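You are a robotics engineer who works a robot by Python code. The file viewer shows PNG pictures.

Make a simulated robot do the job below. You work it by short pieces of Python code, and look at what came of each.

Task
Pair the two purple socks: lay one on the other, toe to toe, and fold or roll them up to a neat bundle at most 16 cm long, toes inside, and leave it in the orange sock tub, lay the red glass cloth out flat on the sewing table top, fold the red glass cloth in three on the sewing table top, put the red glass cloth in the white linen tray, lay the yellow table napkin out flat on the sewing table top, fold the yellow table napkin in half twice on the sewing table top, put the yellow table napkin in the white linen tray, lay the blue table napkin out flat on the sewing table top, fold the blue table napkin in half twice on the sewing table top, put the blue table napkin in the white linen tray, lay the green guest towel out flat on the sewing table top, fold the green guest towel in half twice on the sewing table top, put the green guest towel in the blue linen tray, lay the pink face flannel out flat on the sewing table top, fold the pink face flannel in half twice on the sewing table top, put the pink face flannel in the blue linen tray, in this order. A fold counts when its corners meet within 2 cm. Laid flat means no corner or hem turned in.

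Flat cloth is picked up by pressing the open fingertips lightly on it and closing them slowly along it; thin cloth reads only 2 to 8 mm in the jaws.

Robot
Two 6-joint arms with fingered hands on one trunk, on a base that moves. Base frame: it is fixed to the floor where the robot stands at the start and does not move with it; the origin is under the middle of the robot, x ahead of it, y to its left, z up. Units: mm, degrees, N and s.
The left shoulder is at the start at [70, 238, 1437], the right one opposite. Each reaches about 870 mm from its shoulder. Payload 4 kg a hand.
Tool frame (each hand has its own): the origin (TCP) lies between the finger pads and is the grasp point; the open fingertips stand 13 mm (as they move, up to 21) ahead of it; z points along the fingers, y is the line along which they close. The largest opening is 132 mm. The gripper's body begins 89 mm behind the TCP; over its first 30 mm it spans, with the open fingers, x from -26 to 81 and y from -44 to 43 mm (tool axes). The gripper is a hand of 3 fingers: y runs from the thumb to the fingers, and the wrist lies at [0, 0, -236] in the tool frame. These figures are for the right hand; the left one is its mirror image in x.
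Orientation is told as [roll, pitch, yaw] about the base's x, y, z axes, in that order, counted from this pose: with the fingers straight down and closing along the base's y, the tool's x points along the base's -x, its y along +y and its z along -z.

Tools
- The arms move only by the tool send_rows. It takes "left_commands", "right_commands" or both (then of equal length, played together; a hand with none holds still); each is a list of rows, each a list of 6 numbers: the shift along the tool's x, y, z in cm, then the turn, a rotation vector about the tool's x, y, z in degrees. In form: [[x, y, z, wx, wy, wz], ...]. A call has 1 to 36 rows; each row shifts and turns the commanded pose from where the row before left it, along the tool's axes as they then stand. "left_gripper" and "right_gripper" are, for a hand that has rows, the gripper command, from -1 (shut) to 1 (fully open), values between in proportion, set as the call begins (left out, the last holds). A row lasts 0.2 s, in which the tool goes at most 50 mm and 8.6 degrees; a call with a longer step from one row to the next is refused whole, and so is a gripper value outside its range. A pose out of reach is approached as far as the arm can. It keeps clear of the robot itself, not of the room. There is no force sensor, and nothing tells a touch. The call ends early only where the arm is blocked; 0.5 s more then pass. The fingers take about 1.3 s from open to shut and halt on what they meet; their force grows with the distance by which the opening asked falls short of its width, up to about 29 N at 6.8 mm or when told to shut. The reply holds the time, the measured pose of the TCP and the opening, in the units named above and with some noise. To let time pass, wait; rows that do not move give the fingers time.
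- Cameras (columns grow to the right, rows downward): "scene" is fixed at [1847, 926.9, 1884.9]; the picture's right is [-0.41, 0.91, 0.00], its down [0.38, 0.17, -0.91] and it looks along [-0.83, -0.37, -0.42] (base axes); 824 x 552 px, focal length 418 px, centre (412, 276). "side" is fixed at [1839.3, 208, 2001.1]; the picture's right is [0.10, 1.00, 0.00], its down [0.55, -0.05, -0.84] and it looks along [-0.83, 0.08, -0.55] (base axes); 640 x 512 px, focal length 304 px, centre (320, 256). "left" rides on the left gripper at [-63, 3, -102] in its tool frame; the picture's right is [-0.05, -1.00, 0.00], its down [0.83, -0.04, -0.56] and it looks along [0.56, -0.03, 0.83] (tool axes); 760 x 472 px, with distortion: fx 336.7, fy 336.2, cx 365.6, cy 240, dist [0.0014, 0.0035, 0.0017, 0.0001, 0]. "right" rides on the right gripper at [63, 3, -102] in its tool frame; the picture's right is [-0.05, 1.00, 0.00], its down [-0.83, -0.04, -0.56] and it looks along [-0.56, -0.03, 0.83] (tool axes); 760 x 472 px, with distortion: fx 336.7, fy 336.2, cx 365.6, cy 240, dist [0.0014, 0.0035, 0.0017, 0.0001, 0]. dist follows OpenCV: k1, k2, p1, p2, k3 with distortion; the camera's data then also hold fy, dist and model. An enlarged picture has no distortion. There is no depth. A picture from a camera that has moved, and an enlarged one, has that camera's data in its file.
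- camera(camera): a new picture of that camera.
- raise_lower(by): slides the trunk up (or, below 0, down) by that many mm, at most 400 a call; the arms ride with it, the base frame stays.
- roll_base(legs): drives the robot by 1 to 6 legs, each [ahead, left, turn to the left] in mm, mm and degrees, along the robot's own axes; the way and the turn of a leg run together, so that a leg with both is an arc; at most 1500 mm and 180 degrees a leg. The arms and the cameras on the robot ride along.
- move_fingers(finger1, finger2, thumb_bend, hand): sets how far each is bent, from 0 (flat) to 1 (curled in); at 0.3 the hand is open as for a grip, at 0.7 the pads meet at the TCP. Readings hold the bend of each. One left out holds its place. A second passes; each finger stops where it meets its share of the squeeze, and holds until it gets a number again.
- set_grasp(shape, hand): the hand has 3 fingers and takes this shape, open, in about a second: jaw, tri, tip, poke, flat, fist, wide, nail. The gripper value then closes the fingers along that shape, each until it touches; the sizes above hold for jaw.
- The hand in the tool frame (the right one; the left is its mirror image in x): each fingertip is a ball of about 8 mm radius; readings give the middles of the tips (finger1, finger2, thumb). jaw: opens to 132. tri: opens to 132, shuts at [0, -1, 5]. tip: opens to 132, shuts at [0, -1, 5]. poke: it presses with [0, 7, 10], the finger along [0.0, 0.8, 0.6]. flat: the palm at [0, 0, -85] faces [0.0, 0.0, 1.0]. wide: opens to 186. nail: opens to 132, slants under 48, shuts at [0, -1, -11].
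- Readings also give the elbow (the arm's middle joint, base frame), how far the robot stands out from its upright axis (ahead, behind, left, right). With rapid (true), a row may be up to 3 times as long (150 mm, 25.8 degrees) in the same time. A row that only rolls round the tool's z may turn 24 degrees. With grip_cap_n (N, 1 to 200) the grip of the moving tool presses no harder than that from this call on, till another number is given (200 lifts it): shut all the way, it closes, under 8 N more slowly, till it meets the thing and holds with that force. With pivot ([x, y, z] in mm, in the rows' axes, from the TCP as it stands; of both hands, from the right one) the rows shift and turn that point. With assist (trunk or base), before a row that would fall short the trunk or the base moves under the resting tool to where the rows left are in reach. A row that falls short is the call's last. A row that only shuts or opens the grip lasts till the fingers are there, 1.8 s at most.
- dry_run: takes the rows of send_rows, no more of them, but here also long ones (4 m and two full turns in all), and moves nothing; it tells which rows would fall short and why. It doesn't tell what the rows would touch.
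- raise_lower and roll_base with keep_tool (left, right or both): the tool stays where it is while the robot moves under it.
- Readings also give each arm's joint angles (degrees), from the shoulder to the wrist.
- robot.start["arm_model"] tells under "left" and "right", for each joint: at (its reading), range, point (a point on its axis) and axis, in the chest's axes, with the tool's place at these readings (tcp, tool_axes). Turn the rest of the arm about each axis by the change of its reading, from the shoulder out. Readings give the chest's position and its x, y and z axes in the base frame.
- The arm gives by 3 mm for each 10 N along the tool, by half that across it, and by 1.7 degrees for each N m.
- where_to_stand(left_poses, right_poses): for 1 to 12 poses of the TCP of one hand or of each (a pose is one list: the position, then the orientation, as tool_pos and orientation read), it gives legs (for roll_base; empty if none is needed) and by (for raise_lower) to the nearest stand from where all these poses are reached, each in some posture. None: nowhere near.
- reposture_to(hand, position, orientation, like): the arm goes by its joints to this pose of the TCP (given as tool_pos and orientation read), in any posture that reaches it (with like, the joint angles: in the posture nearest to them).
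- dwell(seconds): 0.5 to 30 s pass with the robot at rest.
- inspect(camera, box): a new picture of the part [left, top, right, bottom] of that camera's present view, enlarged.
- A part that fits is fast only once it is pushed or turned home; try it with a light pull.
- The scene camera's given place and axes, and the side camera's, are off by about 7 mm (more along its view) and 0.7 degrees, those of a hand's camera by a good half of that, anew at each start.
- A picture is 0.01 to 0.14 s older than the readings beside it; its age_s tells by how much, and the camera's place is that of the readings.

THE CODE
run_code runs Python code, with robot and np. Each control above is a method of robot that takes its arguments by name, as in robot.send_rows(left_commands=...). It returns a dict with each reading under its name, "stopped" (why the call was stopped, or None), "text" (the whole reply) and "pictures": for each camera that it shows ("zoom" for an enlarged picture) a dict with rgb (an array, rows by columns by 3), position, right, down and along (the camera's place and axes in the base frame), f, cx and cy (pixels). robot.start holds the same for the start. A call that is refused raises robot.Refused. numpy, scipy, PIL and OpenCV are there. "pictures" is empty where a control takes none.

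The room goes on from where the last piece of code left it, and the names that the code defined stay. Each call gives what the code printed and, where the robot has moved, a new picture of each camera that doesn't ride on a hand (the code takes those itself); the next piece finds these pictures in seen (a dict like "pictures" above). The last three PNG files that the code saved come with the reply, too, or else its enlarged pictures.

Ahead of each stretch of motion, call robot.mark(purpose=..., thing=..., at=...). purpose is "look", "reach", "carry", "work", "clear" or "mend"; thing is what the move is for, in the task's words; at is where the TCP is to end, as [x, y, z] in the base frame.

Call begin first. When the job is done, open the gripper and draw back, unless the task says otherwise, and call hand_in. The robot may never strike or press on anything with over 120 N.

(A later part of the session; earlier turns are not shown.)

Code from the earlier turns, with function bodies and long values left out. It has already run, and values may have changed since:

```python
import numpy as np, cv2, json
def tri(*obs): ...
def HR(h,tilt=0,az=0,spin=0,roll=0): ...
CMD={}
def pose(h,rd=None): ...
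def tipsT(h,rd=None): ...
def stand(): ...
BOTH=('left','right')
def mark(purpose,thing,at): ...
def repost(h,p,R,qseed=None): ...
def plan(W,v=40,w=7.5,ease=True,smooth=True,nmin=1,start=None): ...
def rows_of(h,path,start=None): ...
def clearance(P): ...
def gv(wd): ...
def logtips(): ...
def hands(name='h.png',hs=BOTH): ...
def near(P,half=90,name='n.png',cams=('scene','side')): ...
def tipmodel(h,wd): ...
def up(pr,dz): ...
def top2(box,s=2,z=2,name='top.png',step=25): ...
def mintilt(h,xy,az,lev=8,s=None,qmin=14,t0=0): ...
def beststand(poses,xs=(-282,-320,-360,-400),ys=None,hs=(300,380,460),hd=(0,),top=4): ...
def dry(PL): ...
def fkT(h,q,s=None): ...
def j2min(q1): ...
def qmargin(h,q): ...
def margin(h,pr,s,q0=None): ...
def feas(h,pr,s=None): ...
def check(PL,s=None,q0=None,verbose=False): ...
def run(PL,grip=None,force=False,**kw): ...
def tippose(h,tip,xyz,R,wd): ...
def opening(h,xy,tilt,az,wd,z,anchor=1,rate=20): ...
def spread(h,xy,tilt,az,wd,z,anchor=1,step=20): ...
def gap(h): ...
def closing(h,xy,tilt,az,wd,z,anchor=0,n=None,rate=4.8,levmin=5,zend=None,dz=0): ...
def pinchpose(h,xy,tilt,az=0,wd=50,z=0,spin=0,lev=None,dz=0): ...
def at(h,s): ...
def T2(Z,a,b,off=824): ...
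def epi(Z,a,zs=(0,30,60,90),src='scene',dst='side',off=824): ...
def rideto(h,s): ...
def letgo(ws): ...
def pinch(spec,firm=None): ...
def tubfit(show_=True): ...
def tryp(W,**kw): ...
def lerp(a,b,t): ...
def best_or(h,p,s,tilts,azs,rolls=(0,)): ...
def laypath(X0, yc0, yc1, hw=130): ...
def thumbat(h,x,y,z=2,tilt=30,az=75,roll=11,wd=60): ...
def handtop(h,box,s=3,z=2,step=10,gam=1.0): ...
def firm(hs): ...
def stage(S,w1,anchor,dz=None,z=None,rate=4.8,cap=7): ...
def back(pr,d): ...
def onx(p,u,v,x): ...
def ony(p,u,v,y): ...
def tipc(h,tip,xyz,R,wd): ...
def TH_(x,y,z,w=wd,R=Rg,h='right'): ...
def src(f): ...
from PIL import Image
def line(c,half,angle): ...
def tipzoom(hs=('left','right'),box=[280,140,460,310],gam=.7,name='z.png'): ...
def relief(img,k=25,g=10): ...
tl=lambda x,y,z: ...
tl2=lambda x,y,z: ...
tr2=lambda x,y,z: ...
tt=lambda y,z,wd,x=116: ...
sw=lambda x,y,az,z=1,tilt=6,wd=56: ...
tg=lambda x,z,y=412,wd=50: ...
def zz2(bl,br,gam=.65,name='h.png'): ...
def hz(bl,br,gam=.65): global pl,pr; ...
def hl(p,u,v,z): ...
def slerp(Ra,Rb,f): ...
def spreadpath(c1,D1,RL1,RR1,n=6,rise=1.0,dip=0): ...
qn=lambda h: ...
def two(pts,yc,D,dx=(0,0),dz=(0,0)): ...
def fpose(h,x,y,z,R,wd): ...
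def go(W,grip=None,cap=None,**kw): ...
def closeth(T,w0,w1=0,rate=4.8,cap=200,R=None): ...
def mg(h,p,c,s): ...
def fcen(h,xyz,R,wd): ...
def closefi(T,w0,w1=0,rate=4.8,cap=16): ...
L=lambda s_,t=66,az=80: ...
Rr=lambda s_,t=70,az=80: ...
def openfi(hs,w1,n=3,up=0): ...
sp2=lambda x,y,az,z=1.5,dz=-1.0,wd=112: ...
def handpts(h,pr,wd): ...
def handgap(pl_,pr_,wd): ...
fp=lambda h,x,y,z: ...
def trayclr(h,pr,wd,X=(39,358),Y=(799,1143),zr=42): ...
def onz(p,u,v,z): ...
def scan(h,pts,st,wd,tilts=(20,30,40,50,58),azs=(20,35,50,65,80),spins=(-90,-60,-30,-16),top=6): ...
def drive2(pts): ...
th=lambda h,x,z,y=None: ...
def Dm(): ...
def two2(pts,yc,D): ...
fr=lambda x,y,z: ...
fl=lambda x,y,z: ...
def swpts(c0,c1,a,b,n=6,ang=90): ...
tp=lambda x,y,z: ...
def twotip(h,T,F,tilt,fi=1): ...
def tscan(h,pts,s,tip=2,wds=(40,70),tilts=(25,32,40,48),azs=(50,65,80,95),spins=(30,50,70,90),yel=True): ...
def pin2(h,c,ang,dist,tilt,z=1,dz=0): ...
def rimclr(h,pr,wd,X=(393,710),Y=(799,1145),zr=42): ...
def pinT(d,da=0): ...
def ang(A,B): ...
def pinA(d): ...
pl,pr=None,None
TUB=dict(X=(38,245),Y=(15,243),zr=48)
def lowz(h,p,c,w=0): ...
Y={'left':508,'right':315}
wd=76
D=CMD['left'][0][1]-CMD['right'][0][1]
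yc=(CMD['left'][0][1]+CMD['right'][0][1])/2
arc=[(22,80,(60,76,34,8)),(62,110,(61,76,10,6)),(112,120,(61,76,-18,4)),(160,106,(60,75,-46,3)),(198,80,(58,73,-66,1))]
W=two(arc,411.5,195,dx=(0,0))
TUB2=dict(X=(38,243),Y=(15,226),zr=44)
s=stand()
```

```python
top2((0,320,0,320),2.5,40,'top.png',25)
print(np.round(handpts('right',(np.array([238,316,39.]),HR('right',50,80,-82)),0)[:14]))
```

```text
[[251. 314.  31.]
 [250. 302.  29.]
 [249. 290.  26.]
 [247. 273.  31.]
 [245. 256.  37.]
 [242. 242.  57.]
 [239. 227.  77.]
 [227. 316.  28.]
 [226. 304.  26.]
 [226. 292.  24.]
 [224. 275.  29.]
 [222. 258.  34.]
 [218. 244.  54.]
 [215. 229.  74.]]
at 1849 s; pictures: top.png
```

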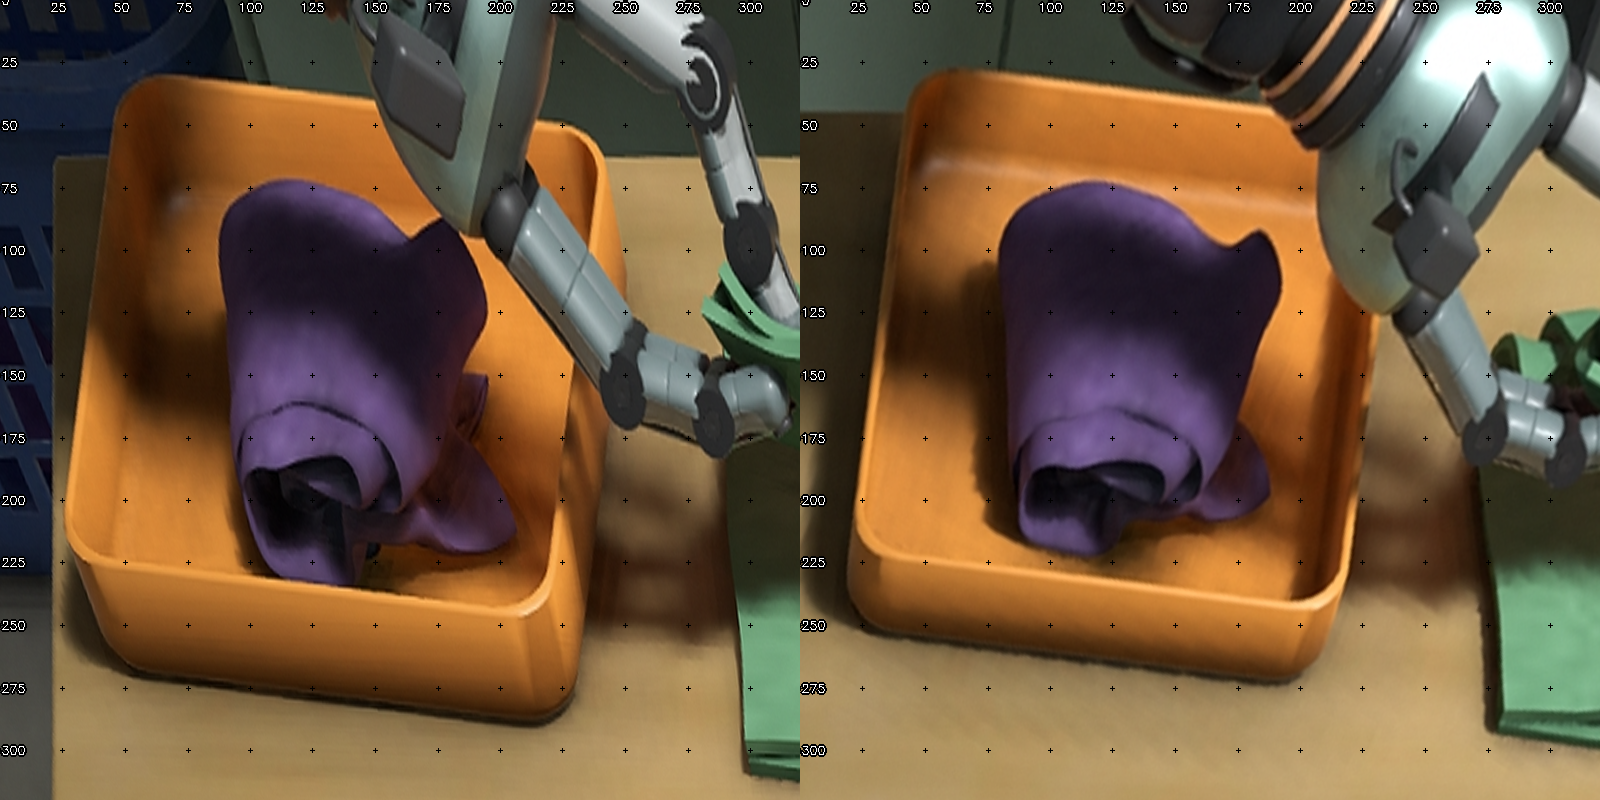

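```python
TUB2=dict(X=(30,240),Y=(25,220),zr=38)
W=two([(216,58,(54,74,-76,0)),(226,39,(51,76,-82,0))],411.5,191,dx=(3,0),dz=(7,0))
print([rimclr('right',w,0,**TUB2)[0] for w in W['right']])
go(W,v=[12,9])
print({h:gap(h) for h in BOTH},Dm(),{h:np.round(pose(h)[0],1) for h in BOTH})
top2((20,360,220,620),2,20,'top.png',25)
Z=near([(120,300,0),(260,530,50)],40,'n.png');hands('h.png',BOTH)
```

```text
[24.8, 15.3]
{'left': array([18.6, 19.2]), 'right': array([14.9, 16.7])} 187.8107929441706 {'left': array([228.5, 505.1,  46. ]), 'right': array([226.2, 317.3,  37.9])}
at 1851 s; pictures: scene, side, top.png, n.png, h.png
```

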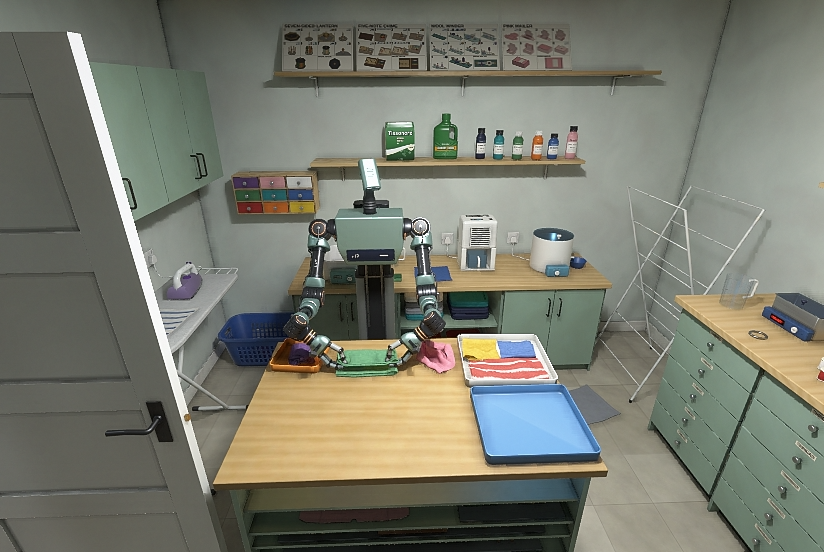

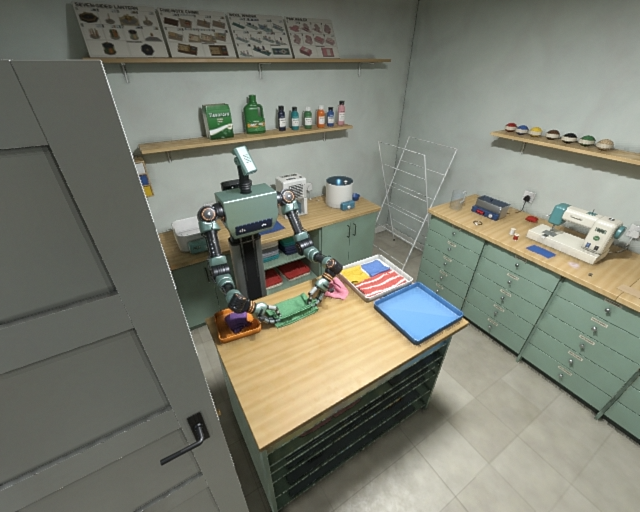

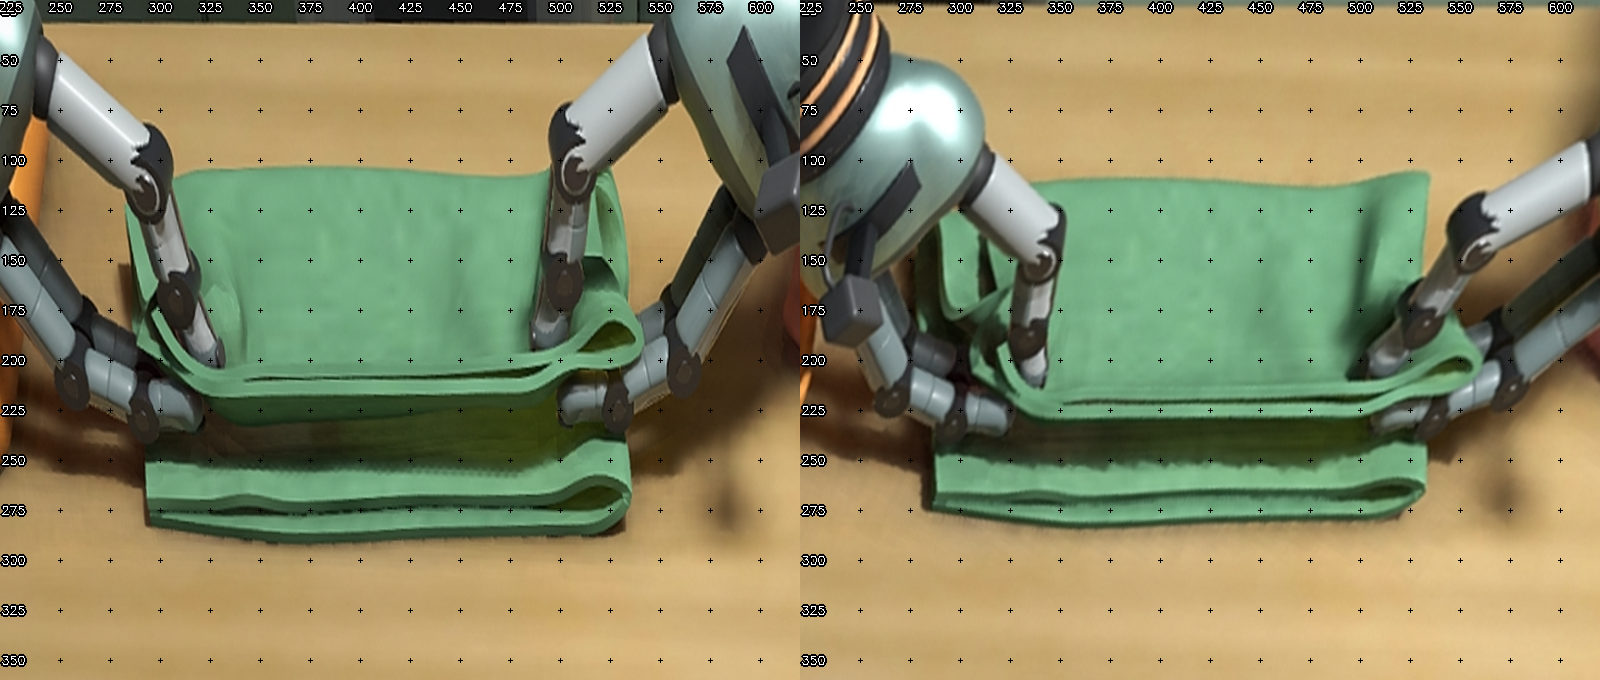

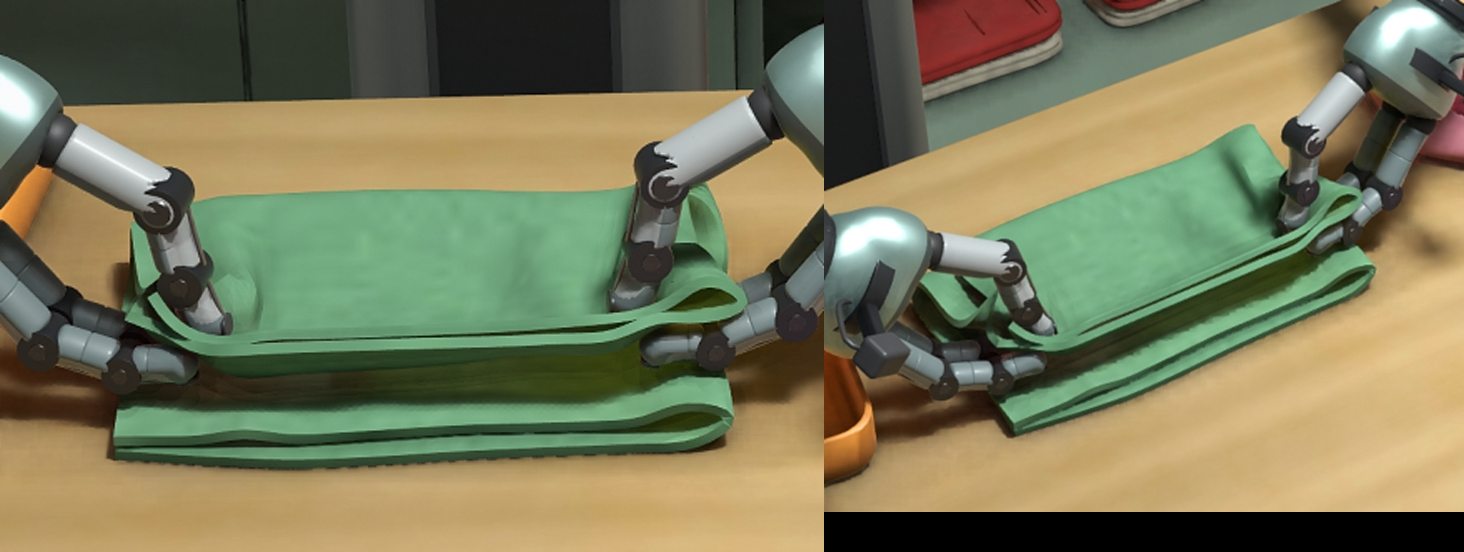

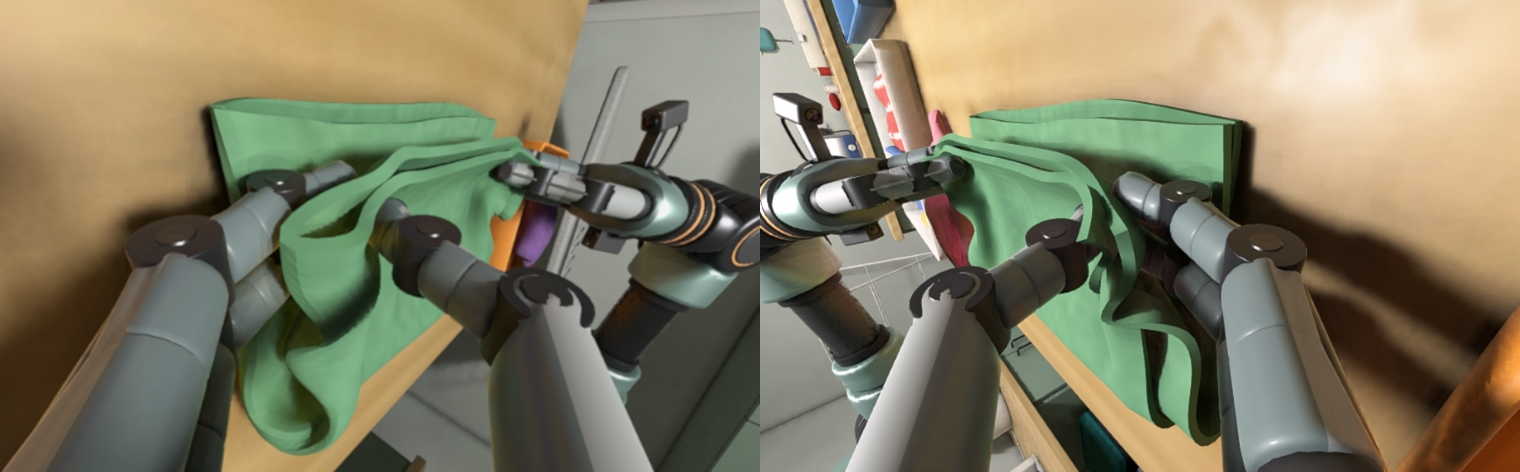

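```python
go(two([(238,38,(50,78,-83,0))],410.5,191,dx=(3,0),dz=(7,0)),v=7)
print({h:gap(h) for h in BOTH},Dm(),{h:np.round(pose(h)[0],1) for h in BOTH})
top2((20,360,220,620),2,20,'top.png',25)
Z=near([(120,300,0),(260,530,50)],40,'n.png');hands('h.png',BOTH)
```

```text
{'left': array([18.6, 19.2]), 'right': array([14.9, 16.7])} 188.59550205219034 {'left': array([242. , 504.4,  45. ]), 'right': array([236.7, 315.8,  38. ])}
at 1852 s; pictures: scene, side, top.png, n.png, h.png
```

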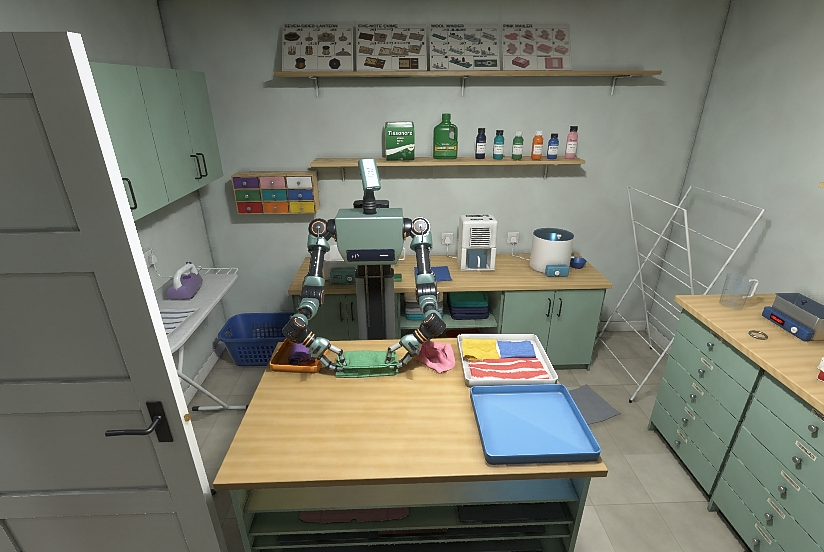

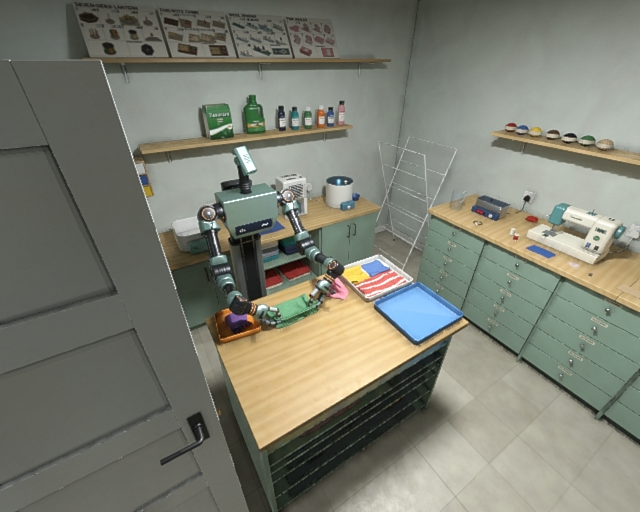

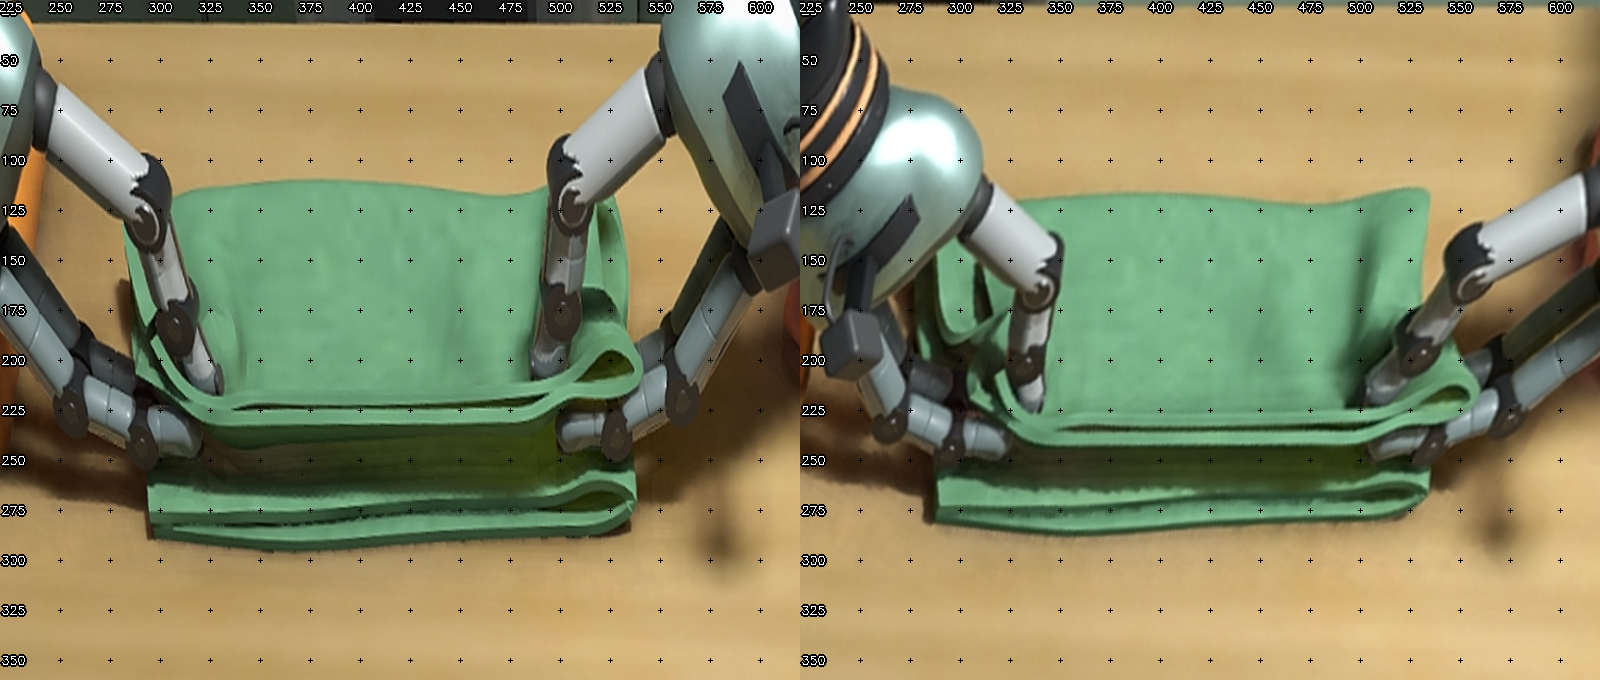

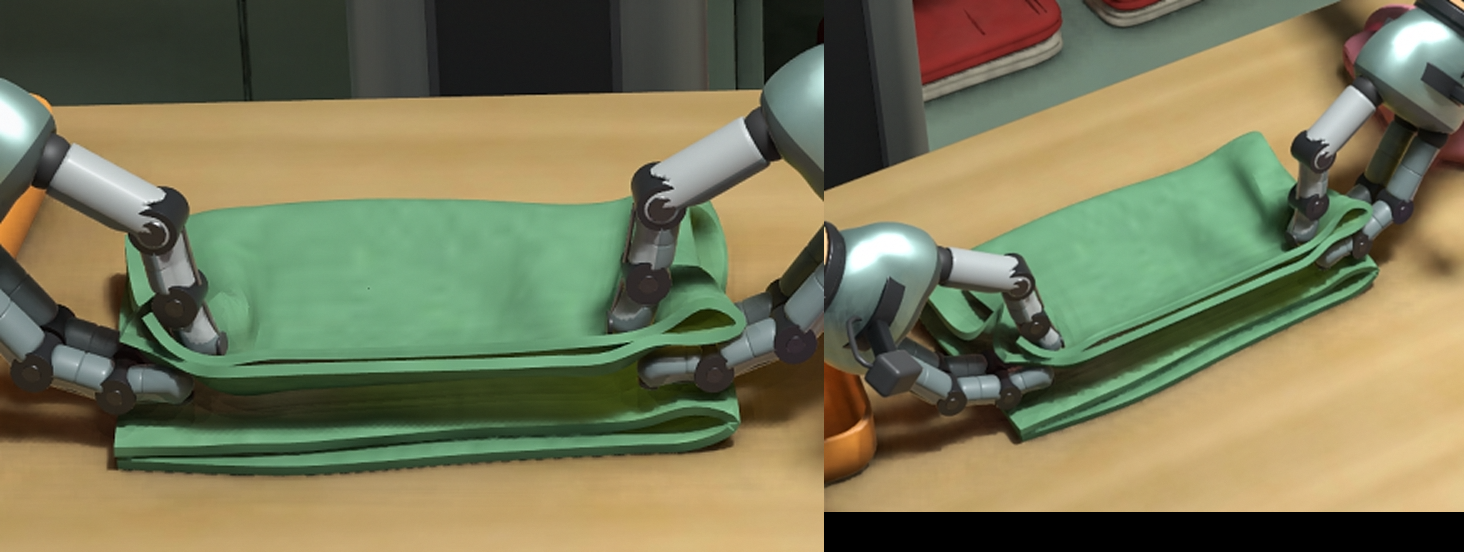

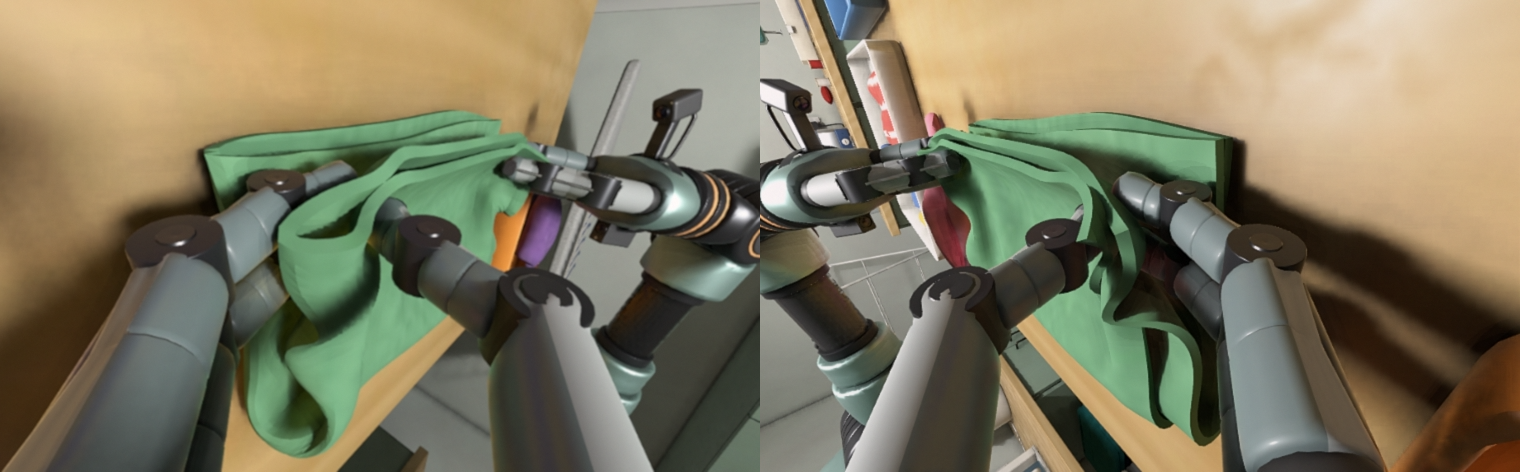

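```python
mark('clear','green guest towel',[255,275,95])
openfi(BOTH,30,up=2)
pR=CMD['right'][0];pL=CMD['left'][0]
W={'right':[(pR+[3,-14,3],HR('right',47,80,-82)),(pR+[9,-30,9],HR('right',42,82,-78)),(pR+[18,-42,45],HR('right',44,82,-60))],
   'left':[(pL+[2,18,2],HR('left',49,78,-82)),(pL+[4,40,6],HR('left',47,78,-78)),(pL+[8,54,40],HR('left',47,78,-60))]}
cl=[rimclr('right',w,30,**TUB2)[0] for w in W['right']];print(cl)
assert min(cl)>3
go(W,v=[9,12,22])
top2((60,340,240,600),2.2,18,'top.png',25)
Z=near([(120,300,0),(270,530,30)],30,'n.png');hands('h.png',BOTH)
```

```text
[16.6, 12.9, 39.6]
at 1856 s; pictures: scene, side, top.png, n.png, h.png
```

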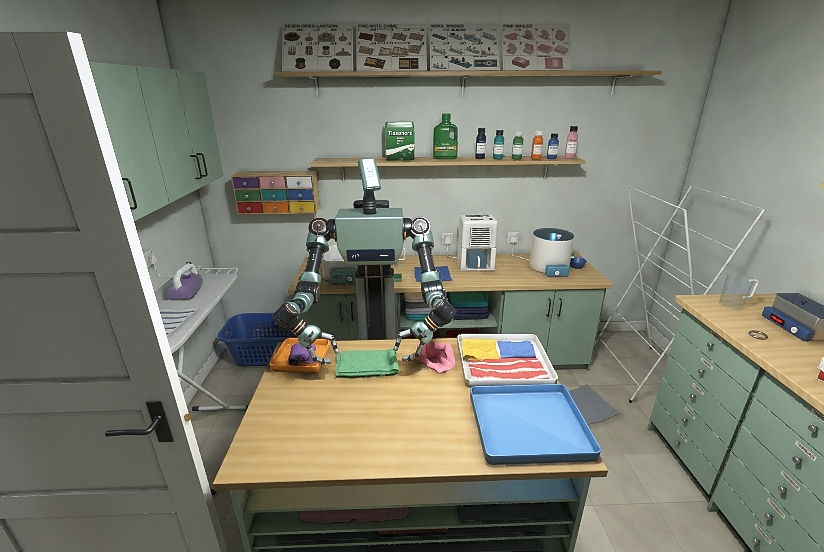

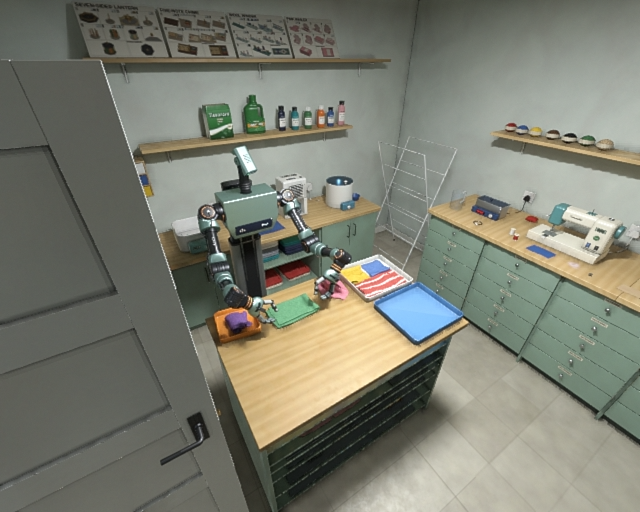

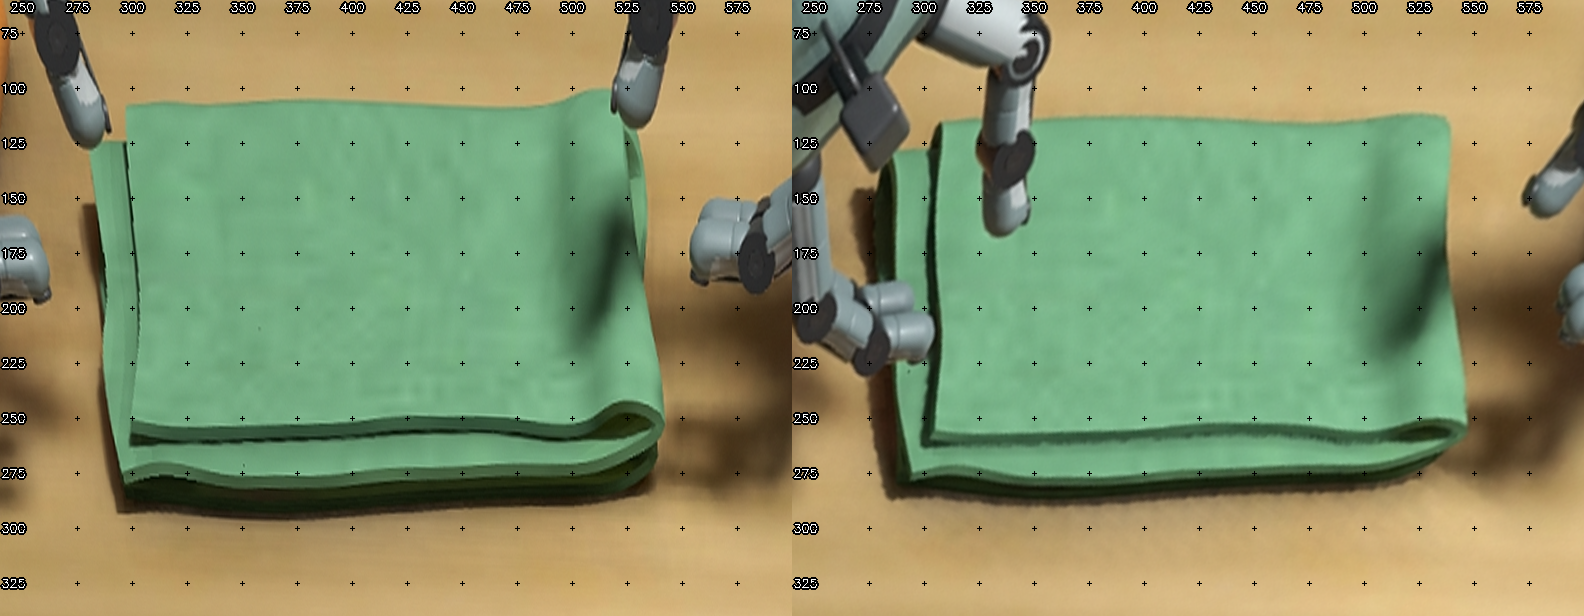

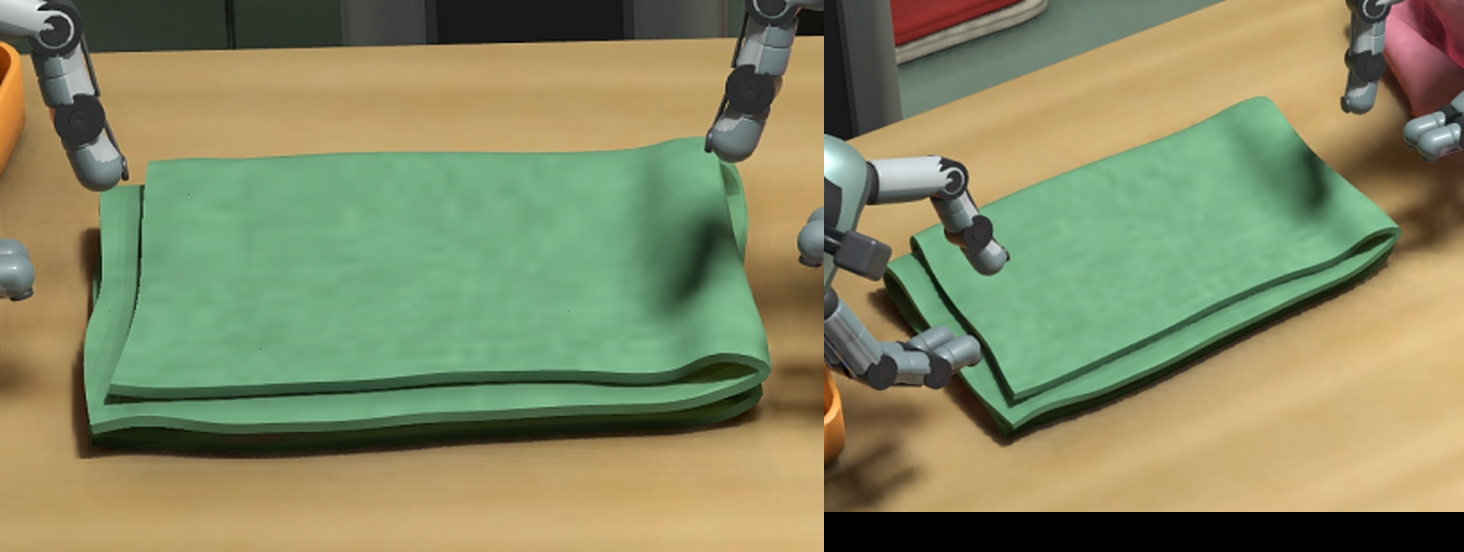

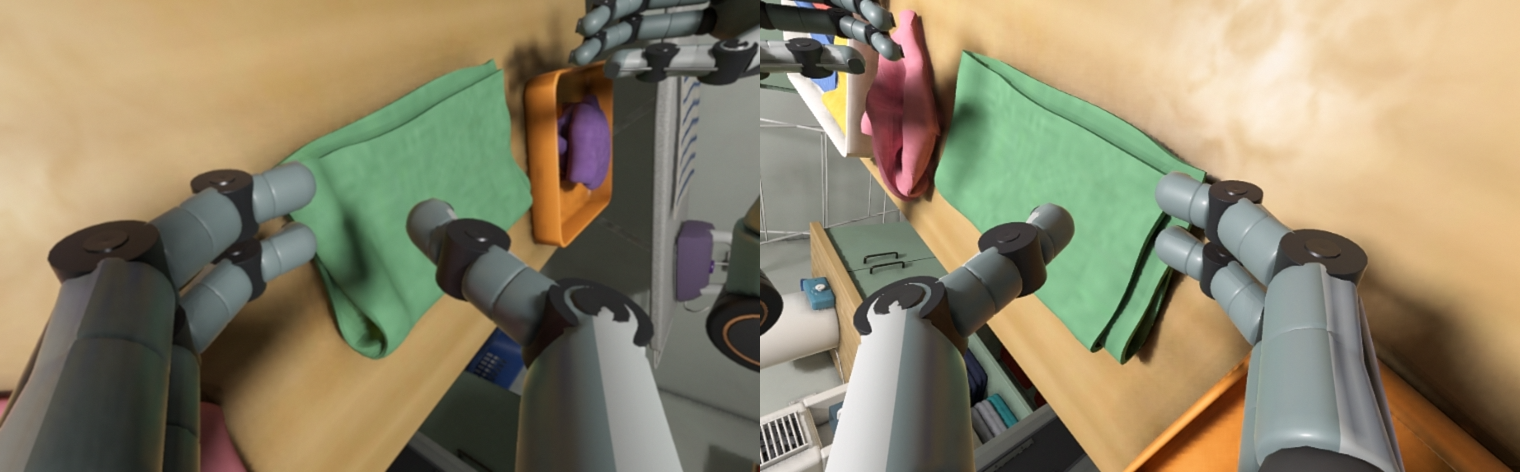

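```python
Z=near([(266,297,10)],32,'n.png')
for c in Z: print(c,Z[c]['rgb'].shape)
def crop(Z,name,box1,box2,k=2,gain=1.5):
    a=Image.fromarray(np.clip(Z['scene']['rgb']*gain,0,255).astype('uint8')).crop(box1);b=Image.fromarray(np.clip(Z['side']['rgb']*gain,0,255).astype('uint8')).crop(box2)
    a=a.resize((a.width*k,a.height*k),Image.BICUBIC);b=b.resize((b.width*k,b.height*k),Image.BICUBIC)
    im=Image.new('RGB',(a.width+b.width,max(a.height,b.height)));im.paste(a,(0,0));im.paste(b,(a.width,0));im.save(name)
hz([420,20,560,130],[370,130,510,240])
```

```text
scene (552, 824, 3)
side (512, 640, 3)
at 1856 s; pictures: n.png, h.png
```

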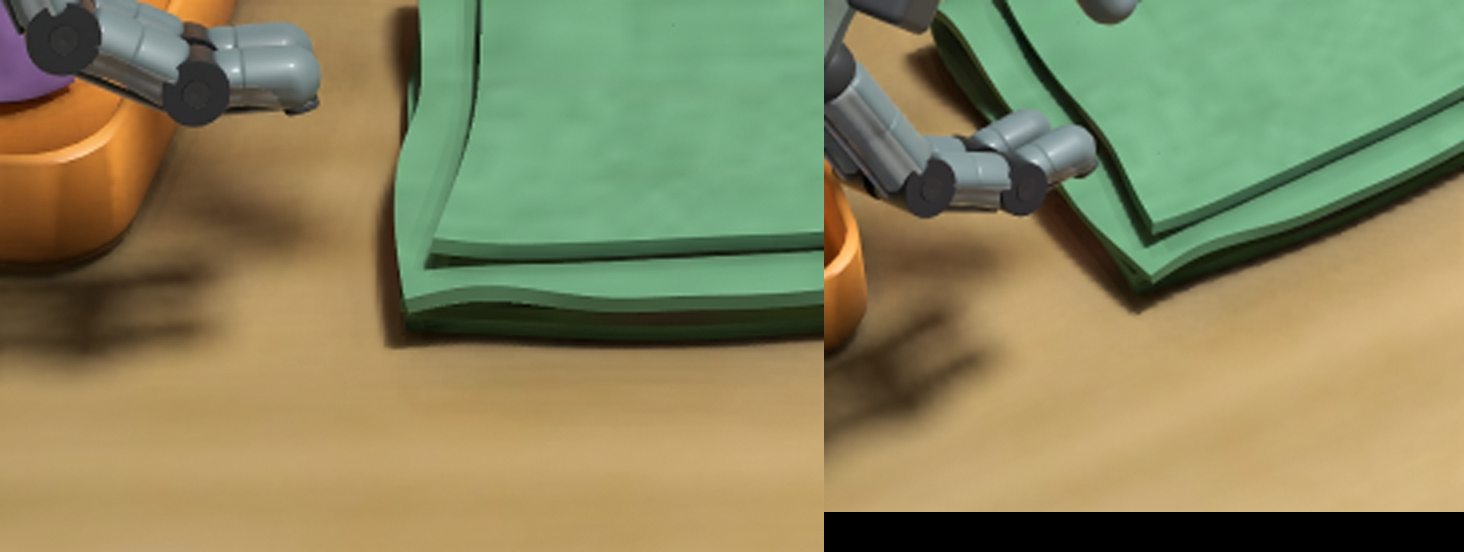

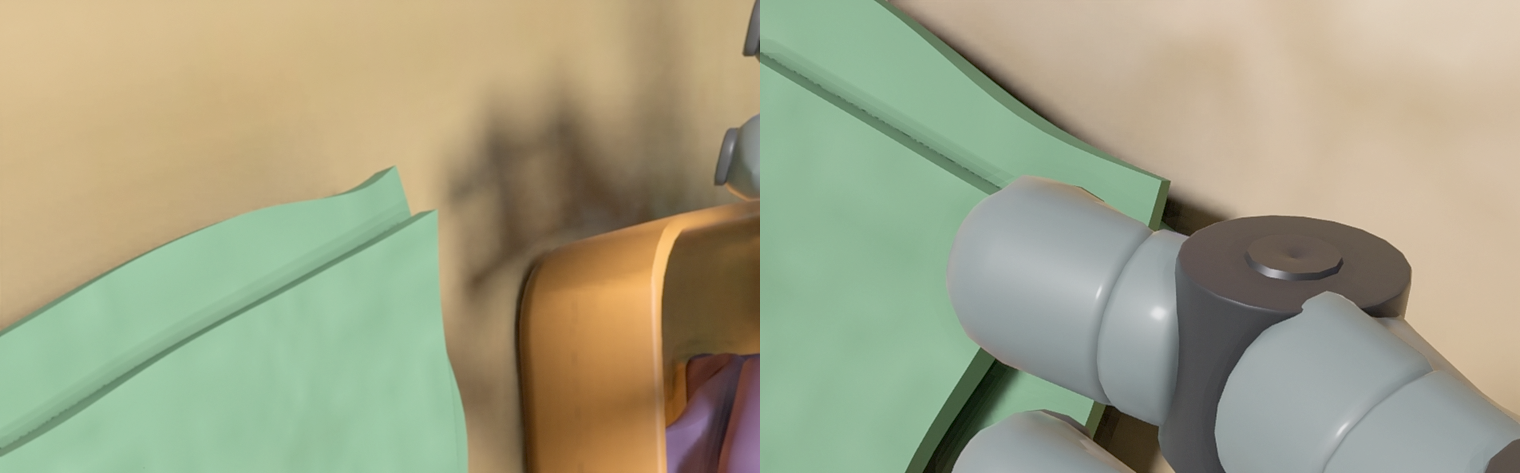

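```python
O=tri((Z['scene'],435,239),(Z['side'],1152-824,222),(pl,437,210));print('outer',O)
I=tri((Z['scene'],406,299),(Z['side'],1151-824,278),(pl,395,166),(pr,1162-760,180));print('inner',I)
for z in (0,6): print(z,np.round(onz(Z['scene'],407,332,z),1),np.round(onz(Z['side'],1136-824,295,z),1))
crop(Z,'c.png',(340,200,540,380),(230,190,430,370),4,2.5)
```

```text
outer (array([264.9, 301.7,  28.4]), [0.6, 0.8, 0.4])
inner (array([275.1, 295.2,  17.7]), [0.7, 0.6, 0.2, 0.1])
0 [264.2 293.2   0. ] [264.  293.6   0. ]
6 [272.  294.7   6. ] [269.3 291.6   6. ]
at 1856 s; pictures: c.png
```

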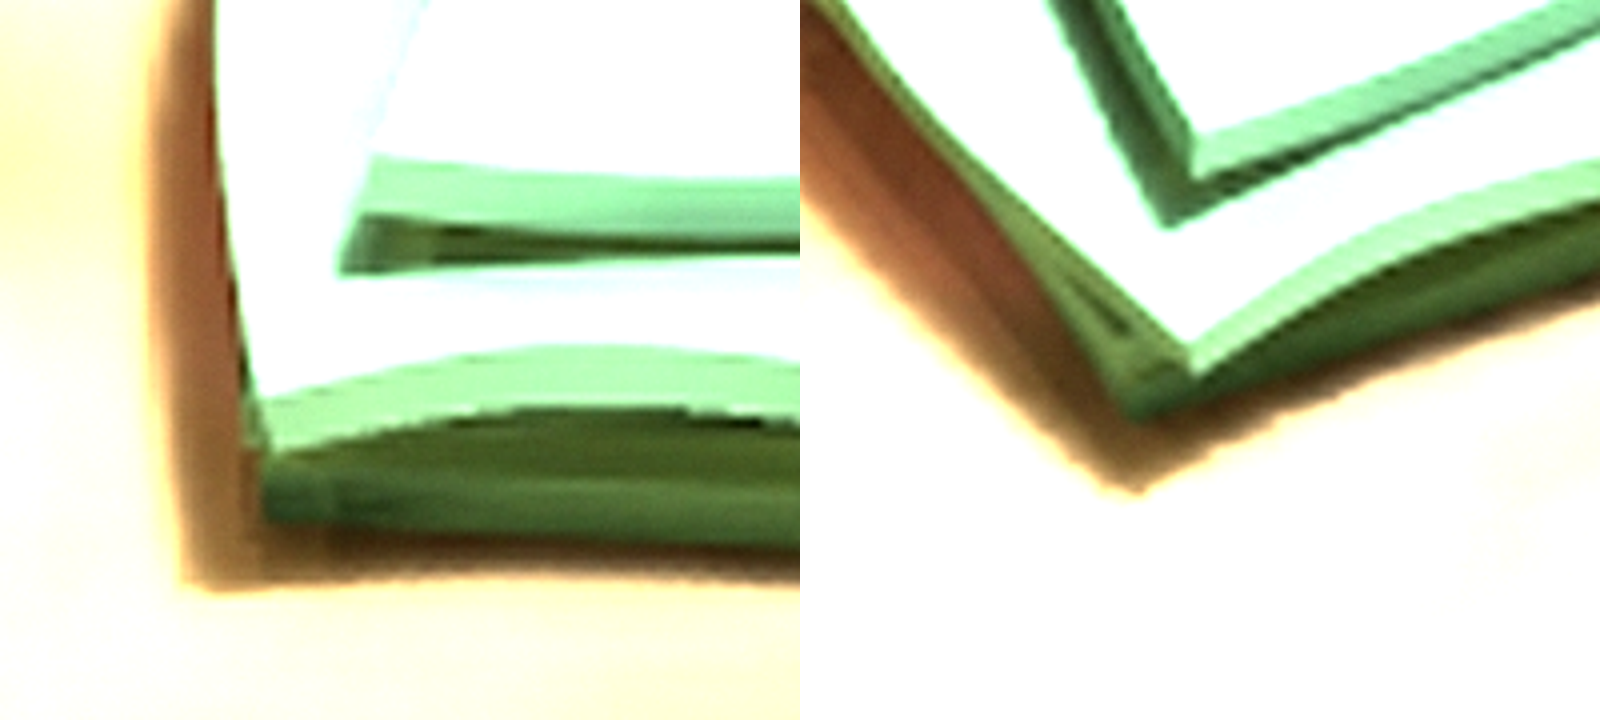

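```python
mark('work','green guest towel',[240,315,35])
RR=HR('right',48,80,-16);RL=HR('left',52,80,-16)
print(rimclr('right',fr(256,312,17),20,**TUB2))
W={'right':[fr(258,308,62),fr(256,316,36)],'left':[(np.array([215,530,92.]),HR('left',50,80,-38)),fl(185,480,80)]}
go(W,grip={'left':20,'right':20},v=[25,20])
go({'right':[fr(256,316,17),fr(256,311,17)]},v=[8,4])
print(np.round(tipsT('right'),1))
go({'right':[fr(256,311,36),fr(250,350,62)]},v=[10,25])
Z=near([(266,297,10)],32,'n.png');hz([420,20,560,130],[300,300,600,472])
```

```text
(38.9, 16.0)
[[264.3 325.1  43.1]
 [254.1 310.7  26. ]
 [226.1 330.3  42.5]]
at 1861 s; pictures: scene, side, n.png, h.png
```

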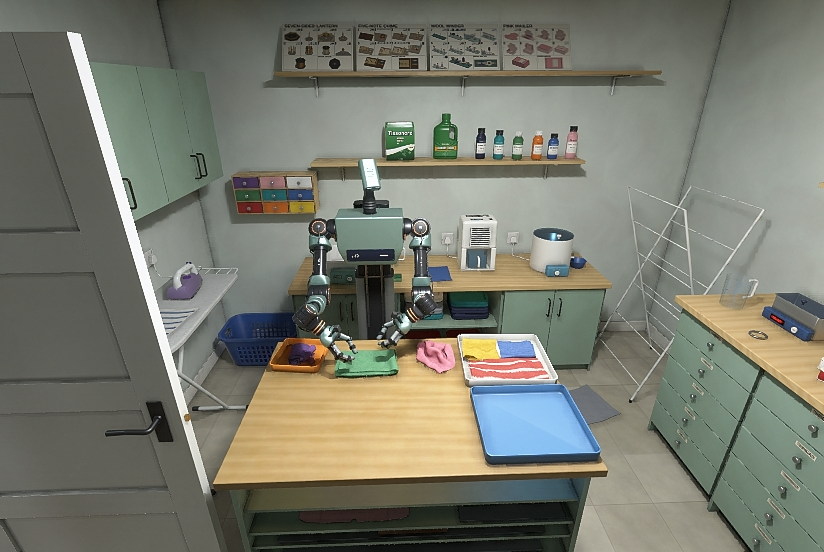

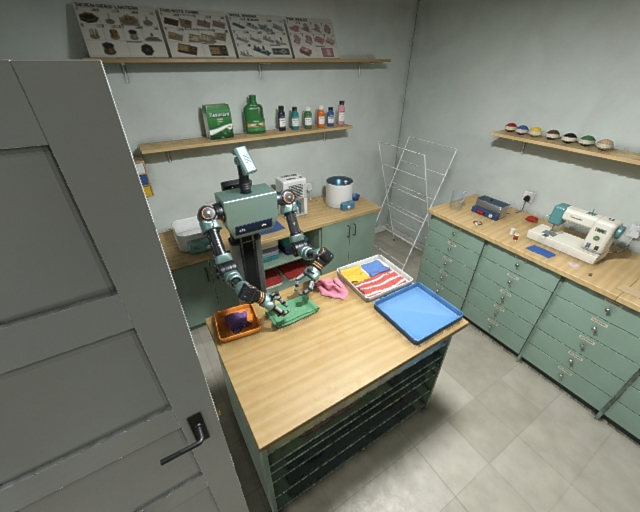

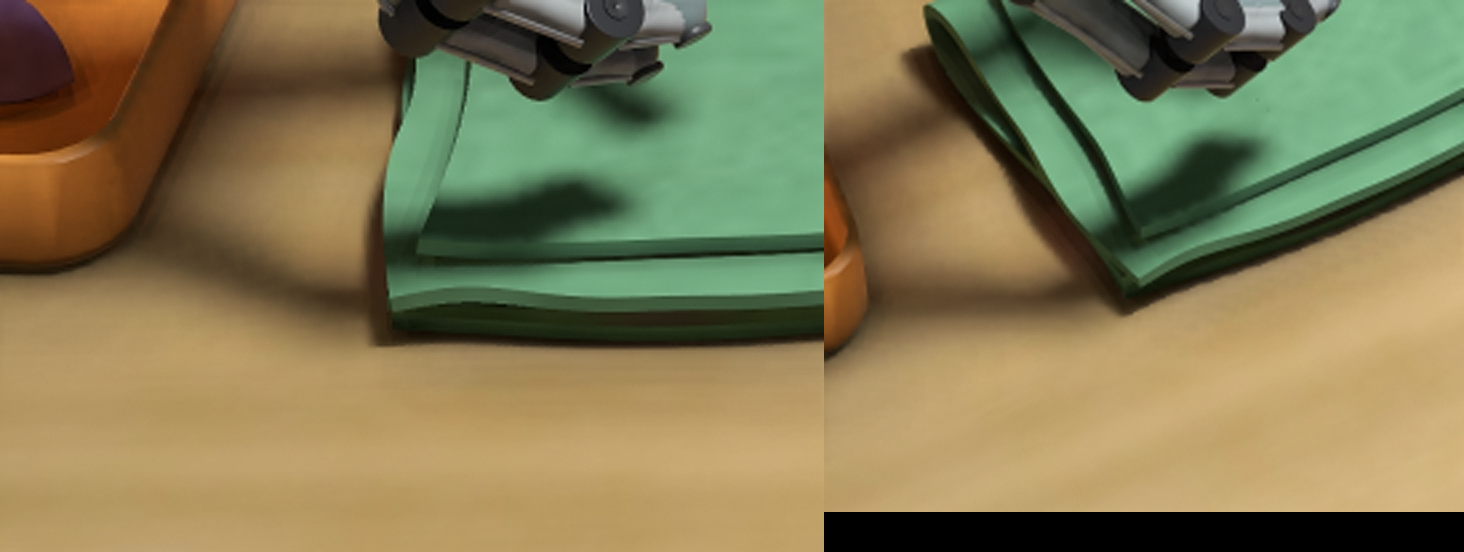

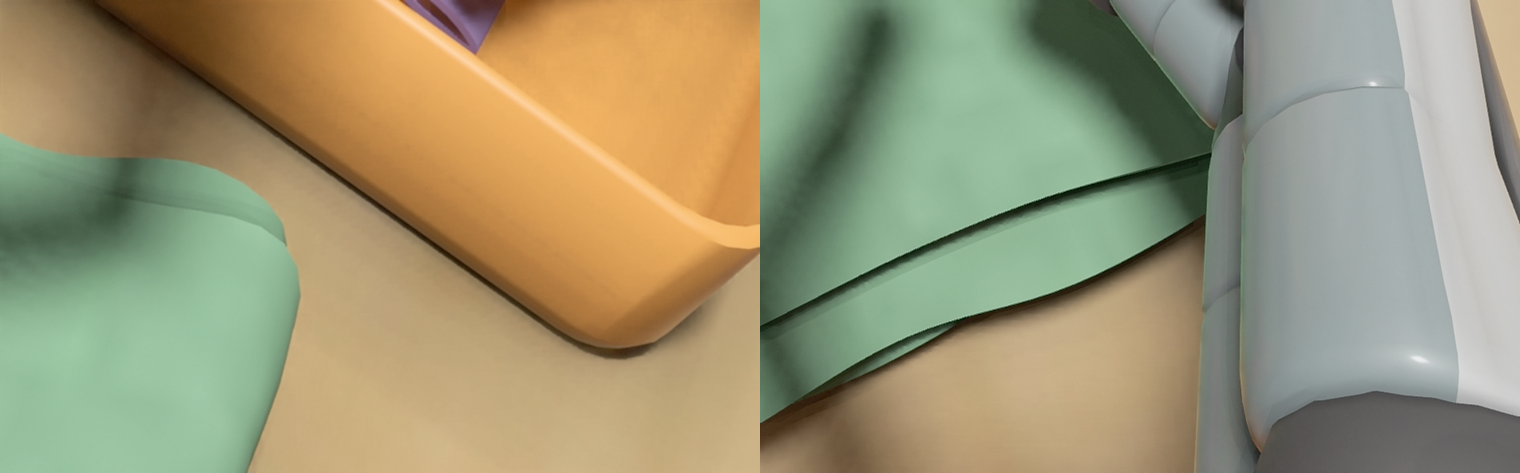

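```python
print('outer',T2(Z,(420,238),(1142,228)));print('inner',T2(Z,(391,298),(1138,279)))
for z in (0,): print(z,np.round(onz(Z['scene'],393,330,z),1),np.round(onz(Z['side'],1126-824,297,z),1))
S=swpts((195,415),(195,430),14,44,n=12,ang=180)
s=stand()
for a,b in zip(S['left'],S['right']):
    L_=fl(*a,16);R_=fr(*b,16)
    print(np.round(a),np.round(b),round(margin('left',L_,s,qn('left'))),round(margin('right',R_,s,qn('right'))),round(handgap(L_,R_,20)))
```

```text
outer (array([263.1, 298.2,  26.9]), [0.3, 0.3])
inner (array([272.5, 291.6,  16.4]), [0.2, 0.2])
0 [263.3 289.7   0. ] [263.1 290.6   0. ]
[151. 429.] [239. 401.] 3 13 17
[156. 442.] [234. 393.] 8 14 23
[164. 454.] [226. 386.] 13 14 25
[174. 464.] [216. 381.] 16 14 32
[185. 470.] [205. 380.] 19 13 39
[197. 474.] [193. 381.] 21 11 37
[209. 474.] [181. 386.] 23 8 39
[220. 469.] [170. 391.] 22 5 29
[229. 461.] [161. 399.] 21 1 24
[236. 451.] [154. 409.] 20 -3 21
[240. 440.] [150. 420.] 18 -7 13
[241. 428.] [149. 432.] 15 -11 4
[239. 416.] [151. 444.] 12 -15 -10
at 1861 s; pictures: none, as the robot has not moved
```

```python
go({'right':[fr(266,316,48),fr(268,310,32),fr(268,309,13.5)]},v=[25,14,7])
print(np.round(tipsT('right')[1],1))
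go({'right':[fr(268,309,34),fr(240,335,60)]},v=[10,25])
Z=near([(266,297,10)],32,'n.png')
def rot2(c0,c1,pts,deg,n=6):
    out={h:[] for h in pts}
    for f in np.linspace(0,1,n+1):
        t=np.radians(deg)*f;M=np.array([[np.cos(t),-np.sin(t)],[np.sin(t),np.cos(t)]]);c=np.array(c0,float)+(np.array(c1,float)-c0)*f
        for h in pts: out[h].append(c+M@(np.array(pts[h],float)-c0))
    return out
RR=HR('right',54,80,-16);RL=HR('left',56,80,-16)
S=rot2((195,415),(200,425),{'right':(233,335),'left':(178,480)},-97)
s=stand()
for a,b in zip(S['left'],S['right']):
    L_=fl(*a,16);R_=fr(*b,16)
    print(np.round(a),np.round(b),round(margin('left',L_,s,qn('left'))),round(margin('right',R_,s,qn('right'))),round(handgap(L_,R_,20)),rimclr('right',R_,20,**TUB2)[0])
```

```text
[265.8 311.1  21. ]
[178. 480.] [233. 335.] 25 27 99 41.2
[198. 484.] [210. 329.] 26 25 103 36.9
[217. 482.] [186. 330.] 27 24 104 37.8
[235. 476.] [163. 339.] 28 23 95 43.4
[250. 465.] [142. 353.] 27 20 90 54.0
[261. 450.] [126. 373.] 26 13 85 70.6
[267. 434.] [116. 397.] 24 4 71 92.1
at 1864 s; pictures: scene, side, n.png
```

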